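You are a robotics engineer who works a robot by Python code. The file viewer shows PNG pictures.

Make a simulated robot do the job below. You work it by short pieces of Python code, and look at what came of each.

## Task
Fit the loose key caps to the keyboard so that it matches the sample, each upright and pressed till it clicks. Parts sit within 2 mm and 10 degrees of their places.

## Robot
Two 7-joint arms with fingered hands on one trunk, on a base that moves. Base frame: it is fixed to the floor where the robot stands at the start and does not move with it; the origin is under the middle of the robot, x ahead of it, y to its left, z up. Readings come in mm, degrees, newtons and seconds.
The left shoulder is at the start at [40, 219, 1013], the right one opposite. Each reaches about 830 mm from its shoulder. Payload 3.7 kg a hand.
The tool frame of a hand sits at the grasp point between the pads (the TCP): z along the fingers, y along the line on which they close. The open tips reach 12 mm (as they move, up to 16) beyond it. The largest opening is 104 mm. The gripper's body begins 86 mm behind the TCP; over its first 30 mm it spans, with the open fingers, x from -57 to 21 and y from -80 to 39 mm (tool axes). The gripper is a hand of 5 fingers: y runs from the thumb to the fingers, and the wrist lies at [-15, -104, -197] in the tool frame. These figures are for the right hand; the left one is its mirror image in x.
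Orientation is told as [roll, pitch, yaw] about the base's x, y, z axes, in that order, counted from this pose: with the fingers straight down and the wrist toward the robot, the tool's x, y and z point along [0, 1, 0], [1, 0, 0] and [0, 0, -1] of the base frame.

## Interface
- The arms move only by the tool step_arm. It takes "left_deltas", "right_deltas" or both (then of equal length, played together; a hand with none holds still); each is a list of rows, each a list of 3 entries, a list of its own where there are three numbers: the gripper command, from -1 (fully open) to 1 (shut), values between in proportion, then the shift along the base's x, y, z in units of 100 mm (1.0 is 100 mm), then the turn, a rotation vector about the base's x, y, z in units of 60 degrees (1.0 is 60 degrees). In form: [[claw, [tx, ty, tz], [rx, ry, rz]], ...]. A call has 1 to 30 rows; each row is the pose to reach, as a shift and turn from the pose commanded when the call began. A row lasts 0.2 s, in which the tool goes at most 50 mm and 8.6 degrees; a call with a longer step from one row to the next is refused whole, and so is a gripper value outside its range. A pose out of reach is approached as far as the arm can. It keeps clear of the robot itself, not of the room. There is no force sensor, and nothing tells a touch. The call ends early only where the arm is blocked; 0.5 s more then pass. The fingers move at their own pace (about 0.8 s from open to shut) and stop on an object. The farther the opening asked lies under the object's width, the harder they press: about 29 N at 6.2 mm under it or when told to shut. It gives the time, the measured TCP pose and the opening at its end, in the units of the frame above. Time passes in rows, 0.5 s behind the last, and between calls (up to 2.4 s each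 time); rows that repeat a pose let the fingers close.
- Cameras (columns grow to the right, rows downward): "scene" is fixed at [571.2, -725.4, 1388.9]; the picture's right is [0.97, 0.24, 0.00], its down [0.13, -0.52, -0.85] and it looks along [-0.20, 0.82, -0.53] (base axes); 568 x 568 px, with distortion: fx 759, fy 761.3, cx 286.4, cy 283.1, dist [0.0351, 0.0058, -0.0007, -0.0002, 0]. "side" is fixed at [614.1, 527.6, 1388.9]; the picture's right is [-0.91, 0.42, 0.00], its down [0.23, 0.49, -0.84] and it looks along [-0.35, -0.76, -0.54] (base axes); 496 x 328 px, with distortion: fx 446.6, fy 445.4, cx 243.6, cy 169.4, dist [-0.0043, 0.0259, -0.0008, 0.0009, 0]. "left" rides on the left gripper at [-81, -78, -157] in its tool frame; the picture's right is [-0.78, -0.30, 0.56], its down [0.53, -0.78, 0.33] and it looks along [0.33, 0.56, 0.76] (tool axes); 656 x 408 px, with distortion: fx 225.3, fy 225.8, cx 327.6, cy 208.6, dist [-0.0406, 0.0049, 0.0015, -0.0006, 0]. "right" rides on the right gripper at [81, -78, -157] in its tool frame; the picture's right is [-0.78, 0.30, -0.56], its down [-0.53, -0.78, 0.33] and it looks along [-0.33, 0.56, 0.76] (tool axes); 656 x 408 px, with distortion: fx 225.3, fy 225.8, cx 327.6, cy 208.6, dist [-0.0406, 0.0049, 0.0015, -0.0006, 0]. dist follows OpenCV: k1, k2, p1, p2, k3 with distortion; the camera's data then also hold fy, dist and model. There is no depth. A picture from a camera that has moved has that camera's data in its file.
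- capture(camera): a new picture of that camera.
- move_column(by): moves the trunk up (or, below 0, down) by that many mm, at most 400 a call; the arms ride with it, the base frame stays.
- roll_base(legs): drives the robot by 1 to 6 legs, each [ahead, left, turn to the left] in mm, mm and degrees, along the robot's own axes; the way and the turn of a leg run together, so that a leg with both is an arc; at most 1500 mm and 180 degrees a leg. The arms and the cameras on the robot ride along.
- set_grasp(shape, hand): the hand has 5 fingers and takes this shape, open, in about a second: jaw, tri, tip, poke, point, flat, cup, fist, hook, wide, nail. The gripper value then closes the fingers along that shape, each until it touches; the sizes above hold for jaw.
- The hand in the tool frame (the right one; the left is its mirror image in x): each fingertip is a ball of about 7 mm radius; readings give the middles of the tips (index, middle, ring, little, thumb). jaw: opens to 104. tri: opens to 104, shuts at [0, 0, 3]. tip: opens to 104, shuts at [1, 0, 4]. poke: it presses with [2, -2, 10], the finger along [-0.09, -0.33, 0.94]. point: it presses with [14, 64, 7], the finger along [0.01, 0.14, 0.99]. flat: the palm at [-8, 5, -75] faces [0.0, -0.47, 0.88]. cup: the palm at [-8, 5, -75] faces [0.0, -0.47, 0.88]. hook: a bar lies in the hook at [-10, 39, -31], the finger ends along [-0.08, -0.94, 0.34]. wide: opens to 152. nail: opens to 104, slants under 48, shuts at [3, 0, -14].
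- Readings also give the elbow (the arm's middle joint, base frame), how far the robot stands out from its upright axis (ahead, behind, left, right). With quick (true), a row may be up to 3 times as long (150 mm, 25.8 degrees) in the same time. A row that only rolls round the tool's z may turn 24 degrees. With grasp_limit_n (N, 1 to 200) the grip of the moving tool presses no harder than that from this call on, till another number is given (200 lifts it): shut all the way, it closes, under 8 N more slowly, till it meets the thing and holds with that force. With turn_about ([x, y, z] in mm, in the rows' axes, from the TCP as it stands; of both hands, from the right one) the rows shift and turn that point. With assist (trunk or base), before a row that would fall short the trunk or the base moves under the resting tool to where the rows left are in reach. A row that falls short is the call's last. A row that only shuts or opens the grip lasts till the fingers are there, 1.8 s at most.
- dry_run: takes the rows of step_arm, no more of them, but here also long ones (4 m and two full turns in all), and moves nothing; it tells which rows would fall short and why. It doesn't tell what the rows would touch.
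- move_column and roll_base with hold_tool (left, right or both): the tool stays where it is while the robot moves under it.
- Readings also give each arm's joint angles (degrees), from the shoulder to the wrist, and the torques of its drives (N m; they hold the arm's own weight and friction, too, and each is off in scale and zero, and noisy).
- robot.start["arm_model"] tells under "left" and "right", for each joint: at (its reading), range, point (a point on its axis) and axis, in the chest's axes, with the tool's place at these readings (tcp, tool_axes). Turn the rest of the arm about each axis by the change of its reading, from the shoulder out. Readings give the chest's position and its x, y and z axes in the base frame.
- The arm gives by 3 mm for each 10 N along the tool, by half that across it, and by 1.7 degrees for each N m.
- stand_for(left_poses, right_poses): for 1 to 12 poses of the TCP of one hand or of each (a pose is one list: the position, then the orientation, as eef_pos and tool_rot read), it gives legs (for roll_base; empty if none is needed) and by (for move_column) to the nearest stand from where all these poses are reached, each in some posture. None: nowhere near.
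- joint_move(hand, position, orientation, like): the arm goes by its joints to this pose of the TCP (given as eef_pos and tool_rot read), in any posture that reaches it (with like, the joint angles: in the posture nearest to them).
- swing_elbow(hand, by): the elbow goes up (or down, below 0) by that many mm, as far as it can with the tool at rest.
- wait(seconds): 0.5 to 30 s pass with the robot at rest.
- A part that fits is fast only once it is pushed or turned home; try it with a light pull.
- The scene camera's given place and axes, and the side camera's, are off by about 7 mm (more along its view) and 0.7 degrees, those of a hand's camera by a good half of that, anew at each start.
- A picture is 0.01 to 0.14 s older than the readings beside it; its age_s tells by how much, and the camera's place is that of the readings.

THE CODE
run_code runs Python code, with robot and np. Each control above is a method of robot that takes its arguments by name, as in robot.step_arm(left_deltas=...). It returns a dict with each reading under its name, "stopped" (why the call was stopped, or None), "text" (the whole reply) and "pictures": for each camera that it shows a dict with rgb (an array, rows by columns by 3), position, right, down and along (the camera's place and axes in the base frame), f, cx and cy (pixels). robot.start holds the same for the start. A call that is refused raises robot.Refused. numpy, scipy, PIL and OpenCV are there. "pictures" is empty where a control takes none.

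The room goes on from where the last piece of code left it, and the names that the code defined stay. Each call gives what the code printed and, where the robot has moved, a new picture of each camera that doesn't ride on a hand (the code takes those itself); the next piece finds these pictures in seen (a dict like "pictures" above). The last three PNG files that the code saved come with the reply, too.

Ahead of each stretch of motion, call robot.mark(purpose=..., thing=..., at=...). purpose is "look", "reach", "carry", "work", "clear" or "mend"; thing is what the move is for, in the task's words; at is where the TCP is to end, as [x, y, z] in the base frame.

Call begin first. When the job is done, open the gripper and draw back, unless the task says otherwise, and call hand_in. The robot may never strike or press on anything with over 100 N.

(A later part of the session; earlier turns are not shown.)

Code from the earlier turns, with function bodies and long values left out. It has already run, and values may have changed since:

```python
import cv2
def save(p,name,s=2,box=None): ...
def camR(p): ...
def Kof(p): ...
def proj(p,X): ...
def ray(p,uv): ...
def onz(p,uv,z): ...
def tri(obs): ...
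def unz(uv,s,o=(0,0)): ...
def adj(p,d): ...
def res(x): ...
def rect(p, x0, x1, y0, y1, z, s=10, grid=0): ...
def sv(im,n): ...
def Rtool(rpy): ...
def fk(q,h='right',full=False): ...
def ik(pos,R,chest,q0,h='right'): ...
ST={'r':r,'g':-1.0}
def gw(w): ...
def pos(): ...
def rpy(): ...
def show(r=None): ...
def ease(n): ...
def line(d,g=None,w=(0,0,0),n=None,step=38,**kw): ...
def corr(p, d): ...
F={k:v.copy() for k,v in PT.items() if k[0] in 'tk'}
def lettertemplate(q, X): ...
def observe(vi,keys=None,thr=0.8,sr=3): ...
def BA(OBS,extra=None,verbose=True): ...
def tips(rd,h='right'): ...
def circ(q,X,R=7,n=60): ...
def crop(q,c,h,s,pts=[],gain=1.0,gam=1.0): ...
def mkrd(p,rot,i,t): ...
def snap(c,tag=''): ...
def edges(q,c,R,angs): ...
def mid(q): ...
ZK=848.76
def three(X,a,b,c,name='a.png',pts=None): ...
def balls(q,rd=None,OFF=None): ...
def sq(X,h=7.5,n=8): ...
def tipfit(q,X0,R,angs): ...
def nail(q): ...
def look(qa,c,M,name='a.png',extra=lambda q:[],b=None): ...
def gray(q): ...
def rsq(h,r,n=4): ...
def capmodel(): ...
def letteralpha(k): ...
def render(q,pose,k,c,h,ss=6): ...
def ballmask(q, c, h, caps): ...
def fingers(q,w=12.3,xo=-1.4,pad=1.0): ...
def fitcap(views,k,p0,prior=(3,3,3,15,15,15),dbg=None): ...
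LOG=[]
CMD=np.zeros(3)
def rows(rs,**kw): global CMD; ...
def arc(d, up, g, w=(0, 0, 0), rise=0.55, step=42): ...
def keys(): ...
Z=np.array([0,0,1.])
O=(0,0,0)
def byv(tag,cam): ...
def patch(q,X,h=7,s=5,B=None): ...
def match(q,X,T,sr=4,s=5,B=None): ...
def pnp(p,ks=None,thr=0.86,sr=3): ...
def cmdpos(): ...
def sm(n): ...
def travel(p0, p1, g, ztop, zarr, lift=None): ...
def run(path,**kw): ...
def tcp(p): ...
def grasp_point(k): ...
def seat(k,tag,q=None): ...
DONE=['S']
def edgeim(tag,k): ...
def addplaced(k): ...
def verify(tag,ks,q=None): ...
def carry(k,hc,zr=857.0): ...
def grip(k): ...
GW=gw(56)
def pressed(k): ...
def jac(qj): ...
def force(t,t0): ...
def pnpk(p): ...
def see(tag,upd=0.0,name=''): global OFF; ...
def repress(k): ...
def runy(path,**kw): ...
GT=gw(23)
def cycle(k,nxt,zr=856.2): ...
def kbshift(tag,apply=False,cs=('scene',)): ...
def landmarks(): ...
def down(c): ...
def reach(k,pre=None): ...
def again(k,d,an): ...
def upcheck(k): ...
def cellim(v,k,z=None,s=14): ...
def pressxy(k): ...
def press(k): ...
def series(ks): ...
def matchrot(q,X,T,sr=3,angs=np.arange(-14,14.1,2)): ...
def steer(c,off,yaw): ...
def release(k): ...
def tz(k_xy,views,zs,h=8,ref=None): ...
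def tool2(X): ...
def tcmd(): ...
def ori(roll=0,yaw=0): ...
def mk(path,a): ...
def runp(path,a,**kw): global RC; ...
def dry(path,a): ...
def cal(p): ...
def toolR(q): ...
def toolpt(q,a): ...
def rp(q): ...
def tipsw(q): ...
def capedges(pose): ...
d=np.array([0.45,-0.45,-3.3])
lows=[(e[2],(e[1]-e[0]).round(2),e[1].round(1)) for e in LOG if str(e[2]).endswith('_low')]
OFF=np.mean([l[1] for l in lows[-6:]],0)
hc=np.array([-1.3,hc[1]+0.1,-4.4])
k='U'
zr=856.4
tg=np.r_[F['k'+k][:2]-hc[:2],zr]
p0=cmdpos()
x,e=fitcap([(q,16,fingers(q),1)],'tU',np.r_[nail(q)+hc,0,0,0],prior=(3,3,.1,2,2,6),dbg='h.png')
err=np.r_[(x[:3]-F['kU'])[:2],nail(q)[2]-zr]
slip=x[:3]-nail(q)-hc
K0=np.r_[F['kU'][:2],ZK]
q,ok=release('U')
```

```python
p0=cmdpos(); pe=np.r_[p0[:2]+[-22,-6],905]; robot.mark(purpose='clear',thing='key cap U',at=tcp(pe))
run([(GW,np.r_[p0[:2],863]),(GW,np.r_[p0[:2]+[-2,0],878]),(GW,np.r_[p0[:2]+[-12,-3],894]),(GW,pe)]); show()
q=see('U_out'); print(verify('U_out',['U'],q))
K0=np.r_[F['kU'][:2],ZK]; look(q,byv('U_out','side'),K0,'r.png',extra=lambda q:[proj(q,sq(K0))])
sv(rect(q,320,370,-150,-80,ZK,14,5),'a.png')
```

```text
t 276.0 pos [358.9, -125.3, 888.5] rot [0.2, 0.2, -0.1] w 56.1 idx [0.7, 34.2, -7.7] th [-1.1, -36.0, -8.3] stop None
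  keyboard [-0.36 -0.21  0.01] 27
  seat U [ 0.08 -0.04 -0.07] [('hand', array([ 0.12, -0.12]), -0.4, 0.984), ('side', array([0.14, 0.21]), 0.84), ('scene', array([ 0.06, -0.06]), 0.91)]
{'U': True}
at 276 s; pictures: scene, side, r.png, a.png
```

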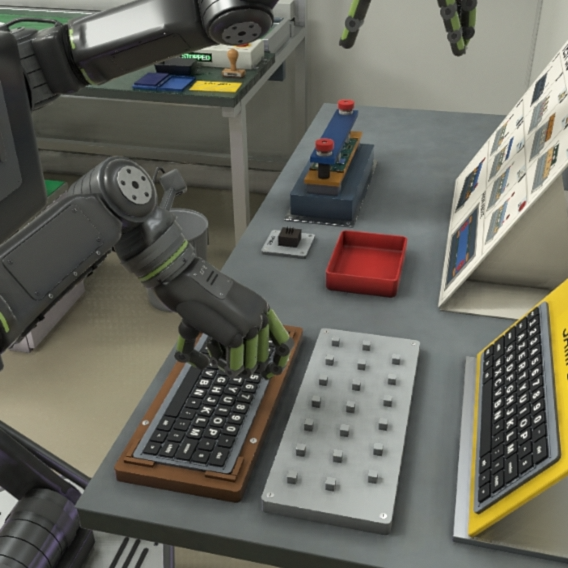

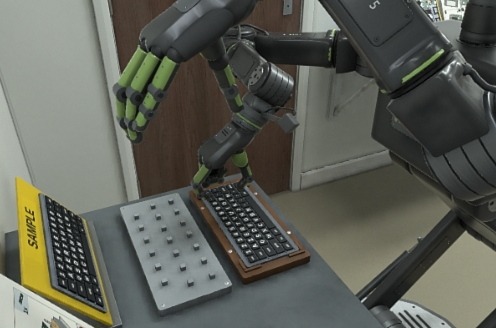

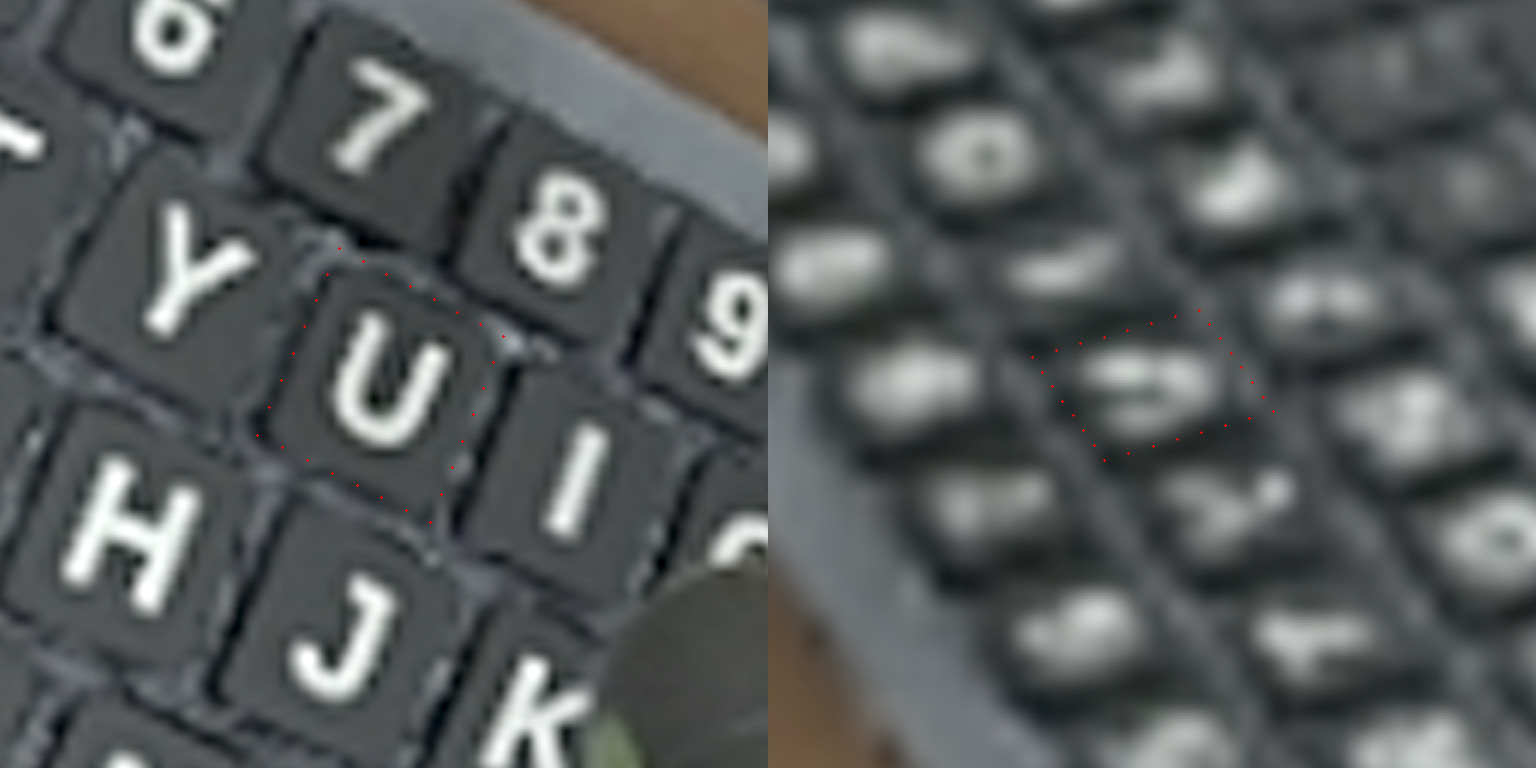

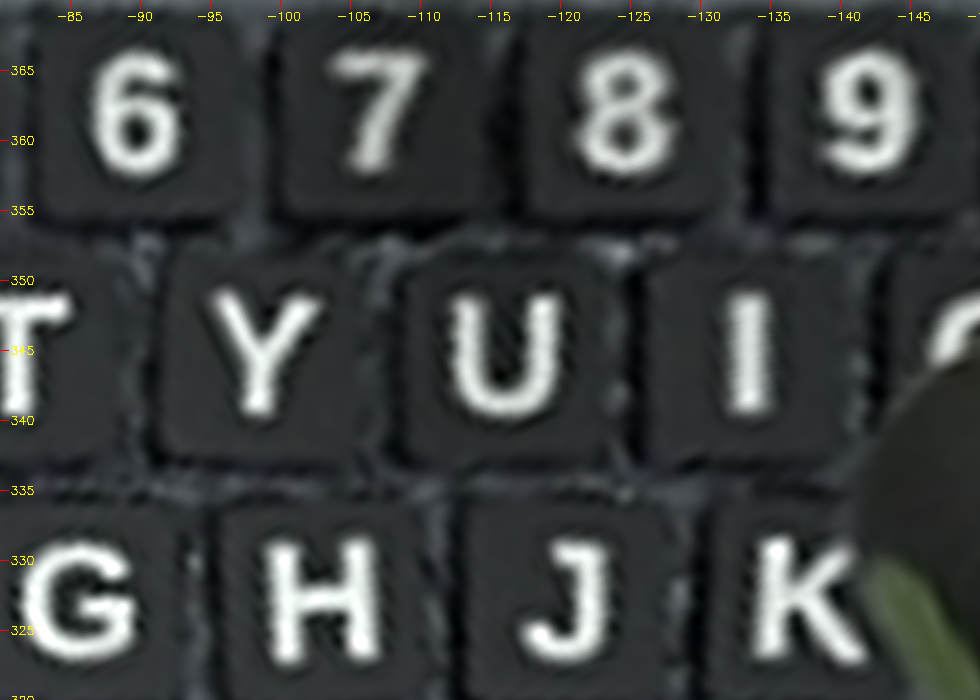

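```python
p0=cmdpos(); pe=np.array([320.,-225,1010]); robot.mark(purpose='clear',thing='keyboard',at=tcp(pe))
path=[]
for i,s_ in enumerate(ease(7)):
    path.append((GW+(-1-GW)*min(1,(i+0.5)/5),p0+(pe-p0)*np.array([s_,s_**1.4,s_**0.85])))
r=run(path); show()
p=snap('right','end'); q=pnpk(p); print(q['n'],q['rms'])
v=verify('end',DONE,q); print(len(DONE),v)
s=cal(byv('end','scene'))
sv(np.vstack([rect(w_,270,385,-225,45,ZK,5) for w_ in (q,s)]),'a.png'); sv(cv2.resize(p['rgb'],None,fx=2,fy=2,interpolation=cv2.INTER_CUBIC),'b.png')
```

```text
t 277.8 pos [322.4, -230.4, 990.8] rot [0.2, 0.2, 0.0] w 90.2 idx [0.1, 58.0, 1.5] th [-0.4, -59.3, 0.8] stop None
45 0.07
  keyboard [-0.36 -0.2  -0.  ] 38
  seat S [ 0.07  0.18 -0.04] [('hand', array([0.02, 0.08]), -4.0, 0.988), ('side', array([0.06, 0.25]), 0.91), ('scene', array([0.12, 0.22]), 0.9)]
  seat Q [-0.    0.05 -0.06] [('hand', array([-0.05, -0.05]), -2.8, 0.989), ('side', array([-0.04,  0.12]), 0.89), ('scene', array([0.09, 0.05]), 0.83)]
  seat H [-0.05  0.12 -0.03] [('hand', array([0.03, 0.11]), 2.8, 0.983), ('side', array([-0.15,  0.16]), 0.84), ('scene', array([0.02, 0.01]), 0.9)]
  seat J [ 0.14  0.23 -0.23] [('hand', array([0.03, 0.23]), -0.9, 0.991), ('side', array([0.53, 0.57]), 0.89), ('scene', array([0.03, 0.08]), 0.93)]
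  seat X [-0.05 -0.01 -0.06] [('hand', array([ 0.01, -0.07]), 3.0, 0.986), ('side', array([-0.09,  0.09]), 0.92)]
  seat E [ 0.11 -0.22  0.08] [('hand', array([ 0.05, -0.21]), -3.3, 0.988), ('side', array([ 0.04, -0.35]), 0.92), ('scene', array([ 0.17, -0.1 ]), 0.89)]
  seat B [ 0.02 -0.05  0.22] [('hand', array([0.05, 0.01]), 2.0, 0.995), ('side', array([-0.21, -0.36]), 0.96), ('scene', array([0.03, 0.14]), 0.93)]
  seat M [ 0.18 -0.03  0.06] [('hand', array([0.07, 0.04]), 2.0, 0.988), ('side', array([ 0.33, -0.18]), 0.89), ('scene', array([0.08, 0.07]), 0.96)]
  seat T [ 0.15  0.15 -0.17] [('hand', array([0.01, 0.09]), 1.6, 0.985), ('side', array([0.37, 0.34]), 0.93), ('scene', array([0.16, 0.05]), 0.9)]
  seat A [ 0.19  0.14 -0.12] [('hand', array([0.05, 0.04]), 2.3, 0.984), ('side', array([0.34, 0.26]), 0.95), ('scene', array([0.2 , 0.12]), 0.86)]
  seat G [0.05 0.   0.14] [('hand', array([0.01, 0.11]), 1.1, 0.979), ('side', array([-0.04, -0.28]), 0.93), ('scene', array([0.09, 0.08]), 0.88)]
  seat W [ 0.02 -0.02  0.11] [('hand', array([0.02, 0.04]), -0.0, 0.984), ('side', array([-0.03, -0.14]), 0.93)]
  seat Y [-0.03 -0.    0.14] [('hand', array([0.1 , 0.03]), -2.8, 0.988), ('side', array([-0.28, -0.18]), 0.86), ('scene', array([0.02, 0.04]), 0.9)]
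  seat N [ 0.15  0.   -0.02] [('hand', array([0.02, 0.04]), -1.5, 0.978), ('side', array([ 0.31, -0.02]), 0.88), ('scene', array([0.11, 0.04]), 0.94)]
  seat K [0.14 0.04 0.09] [('hand', array([0.06, 0.14]), -3.8, 0.983), ('side', array([ 0.29, -0.15]), 0.91), ('scene', array([-0.01,  0.15]), 0.92)]
  seat C [ 0.04 -0.04  0.18] [('hand', array([0.04, 0.04]), 1.0, 0.989), ('side', array([-0.03, -0.25]), 0.85)]
  seat P [ 0.04 -0.16  0.07] [('hand', array([ 0.03, -0.1 ]), -3.1, 0.986), ('side', array([-0.07, -0.37]), 0.92), ('scene', array([ 0.11, -0.17]), 0.95)]
  seat Z [ 0.03 -0.03 -0.  ] [('hand', array([ 0.01, -0.06]), 0.5, 0.994), ('side', array([-0.02, -0.05]), 0.94), ('scene', array([ 0.1 , -0.02]), 0.94)]
  seat D [ 0.12 -0.04 -0.05] [('hand', array([-0.01, -0.07]), -3.0, 0.994), ('side', array([0.29, 0.01]), 0.89), ('scene', array([0.09, 0.01]), 0.89)]
  seat U [ 0.07  0.04 -0.14] [('hand', array([0.02, 0.01]), -0.9, 0.989), ('side', array([0.15, 0.23]), 0.85), ('scene', array([ 0.11, -0.07]), 0.91)]
20 {'S': True, 'Q': True, 'H': True, 'J': True, 'X': True, 'E': True, 'B': True, 'M': True, 'T': True, 'A': True, 'G': True, 'W': True, 'Y': True, 'N': True, 'K': True, 'C': True, 'P': True, 'Z': True, 'D': True, 'U': True}
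at 279 s; pictures: scene, side, a.png, b.png
```

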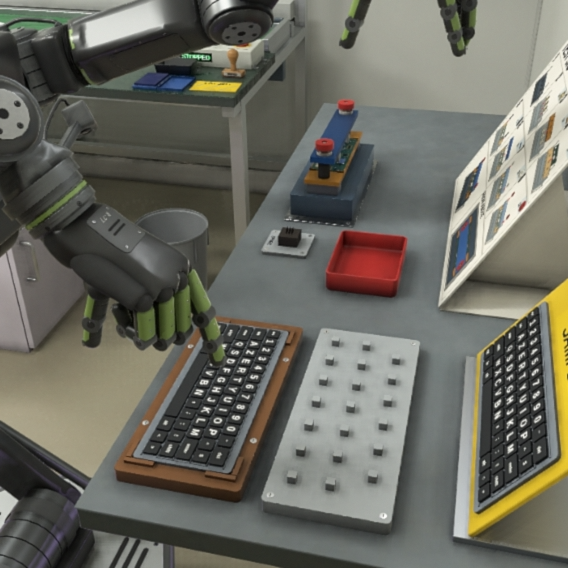

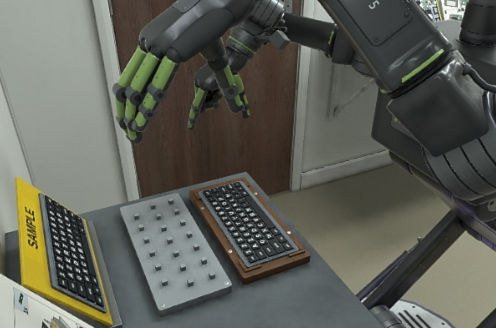

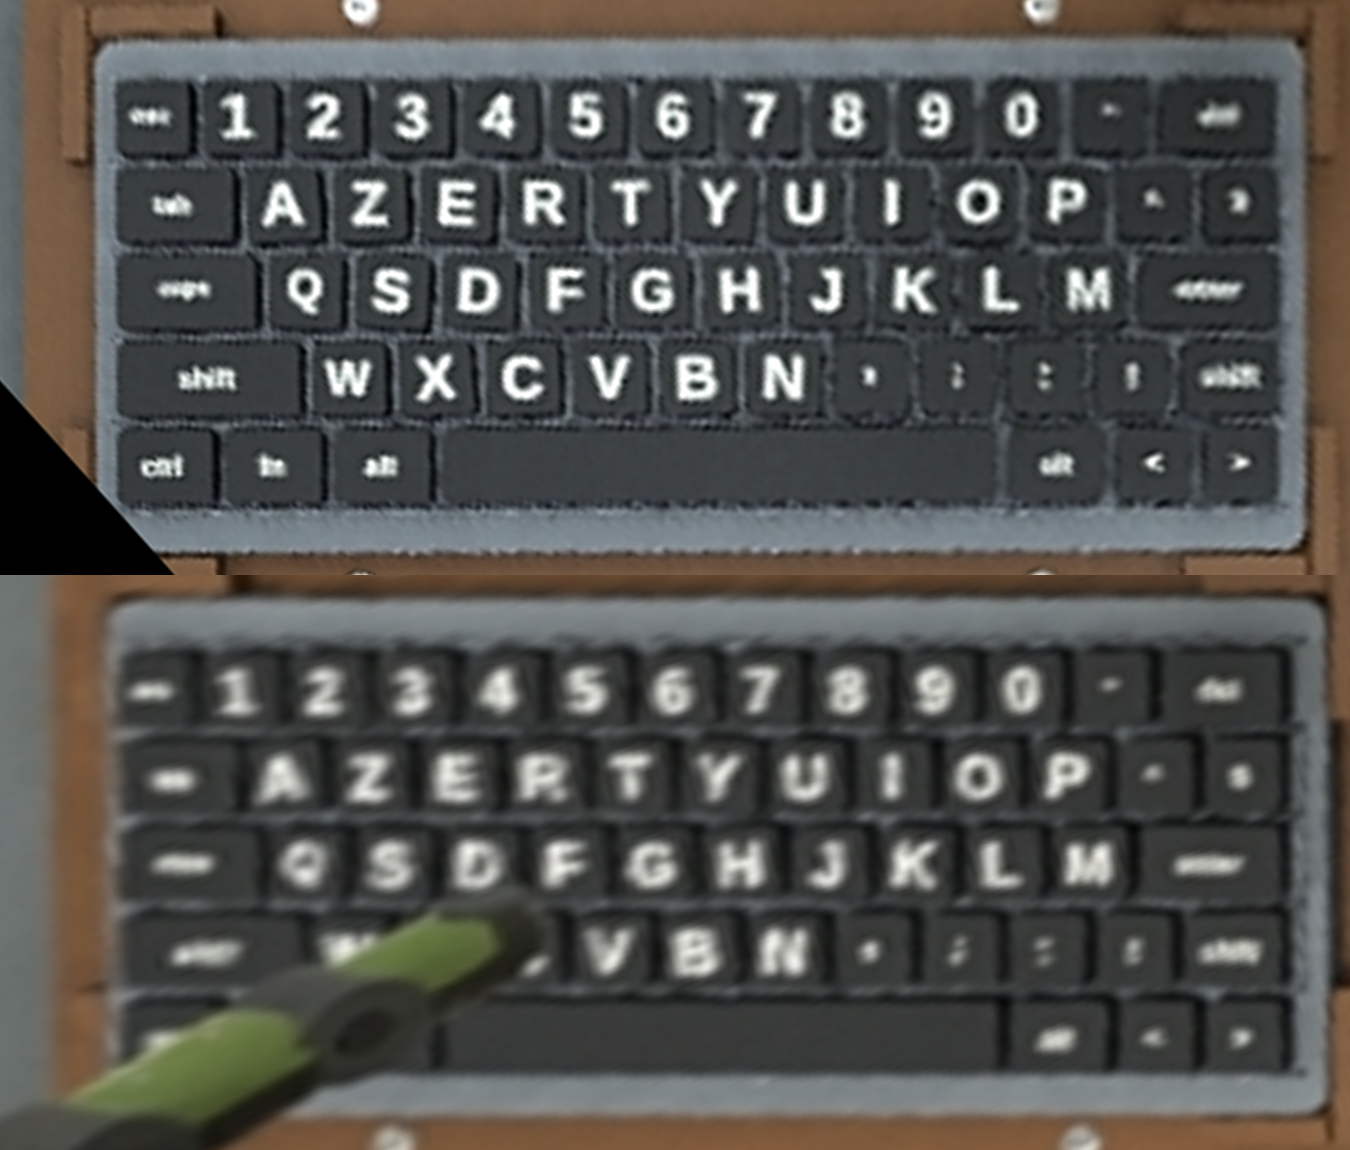

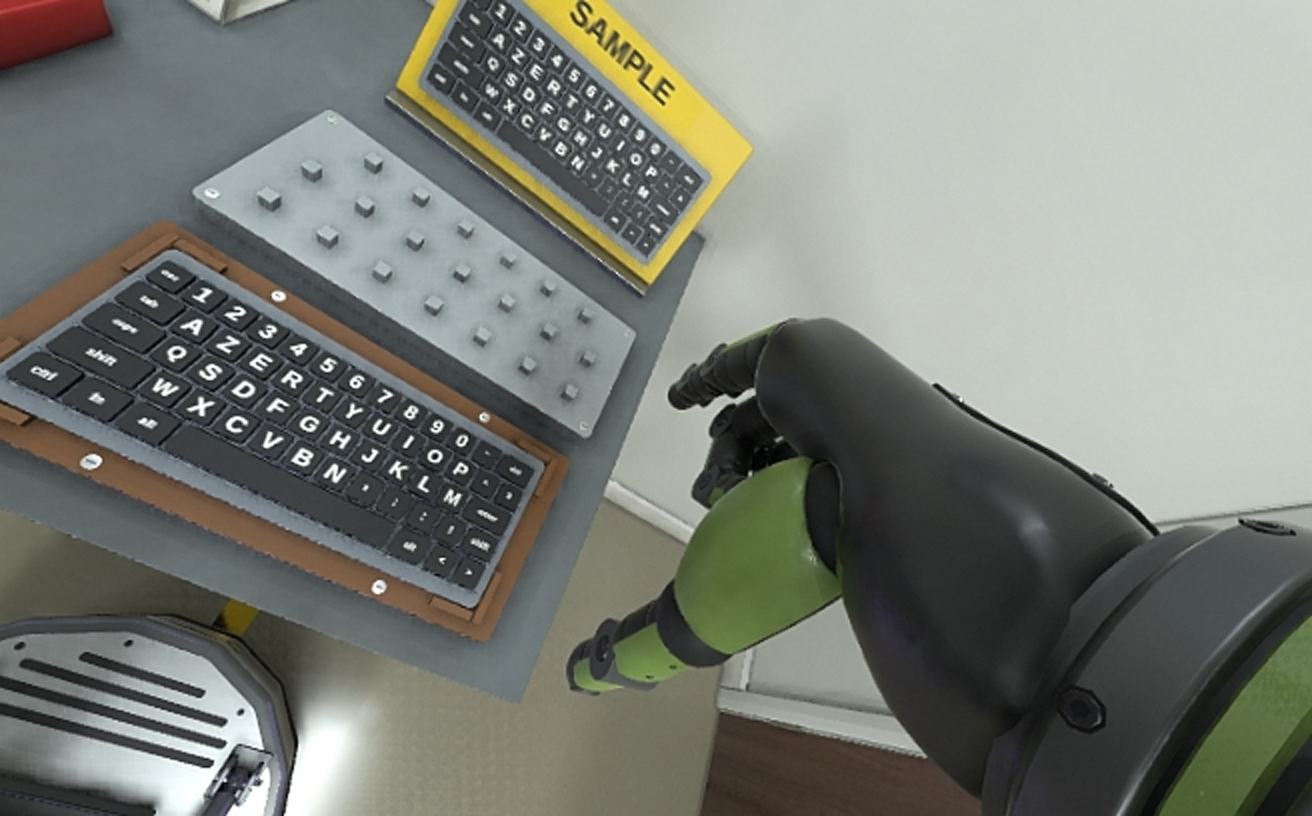

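Request:
hand_in()

```text
Handed in.
```

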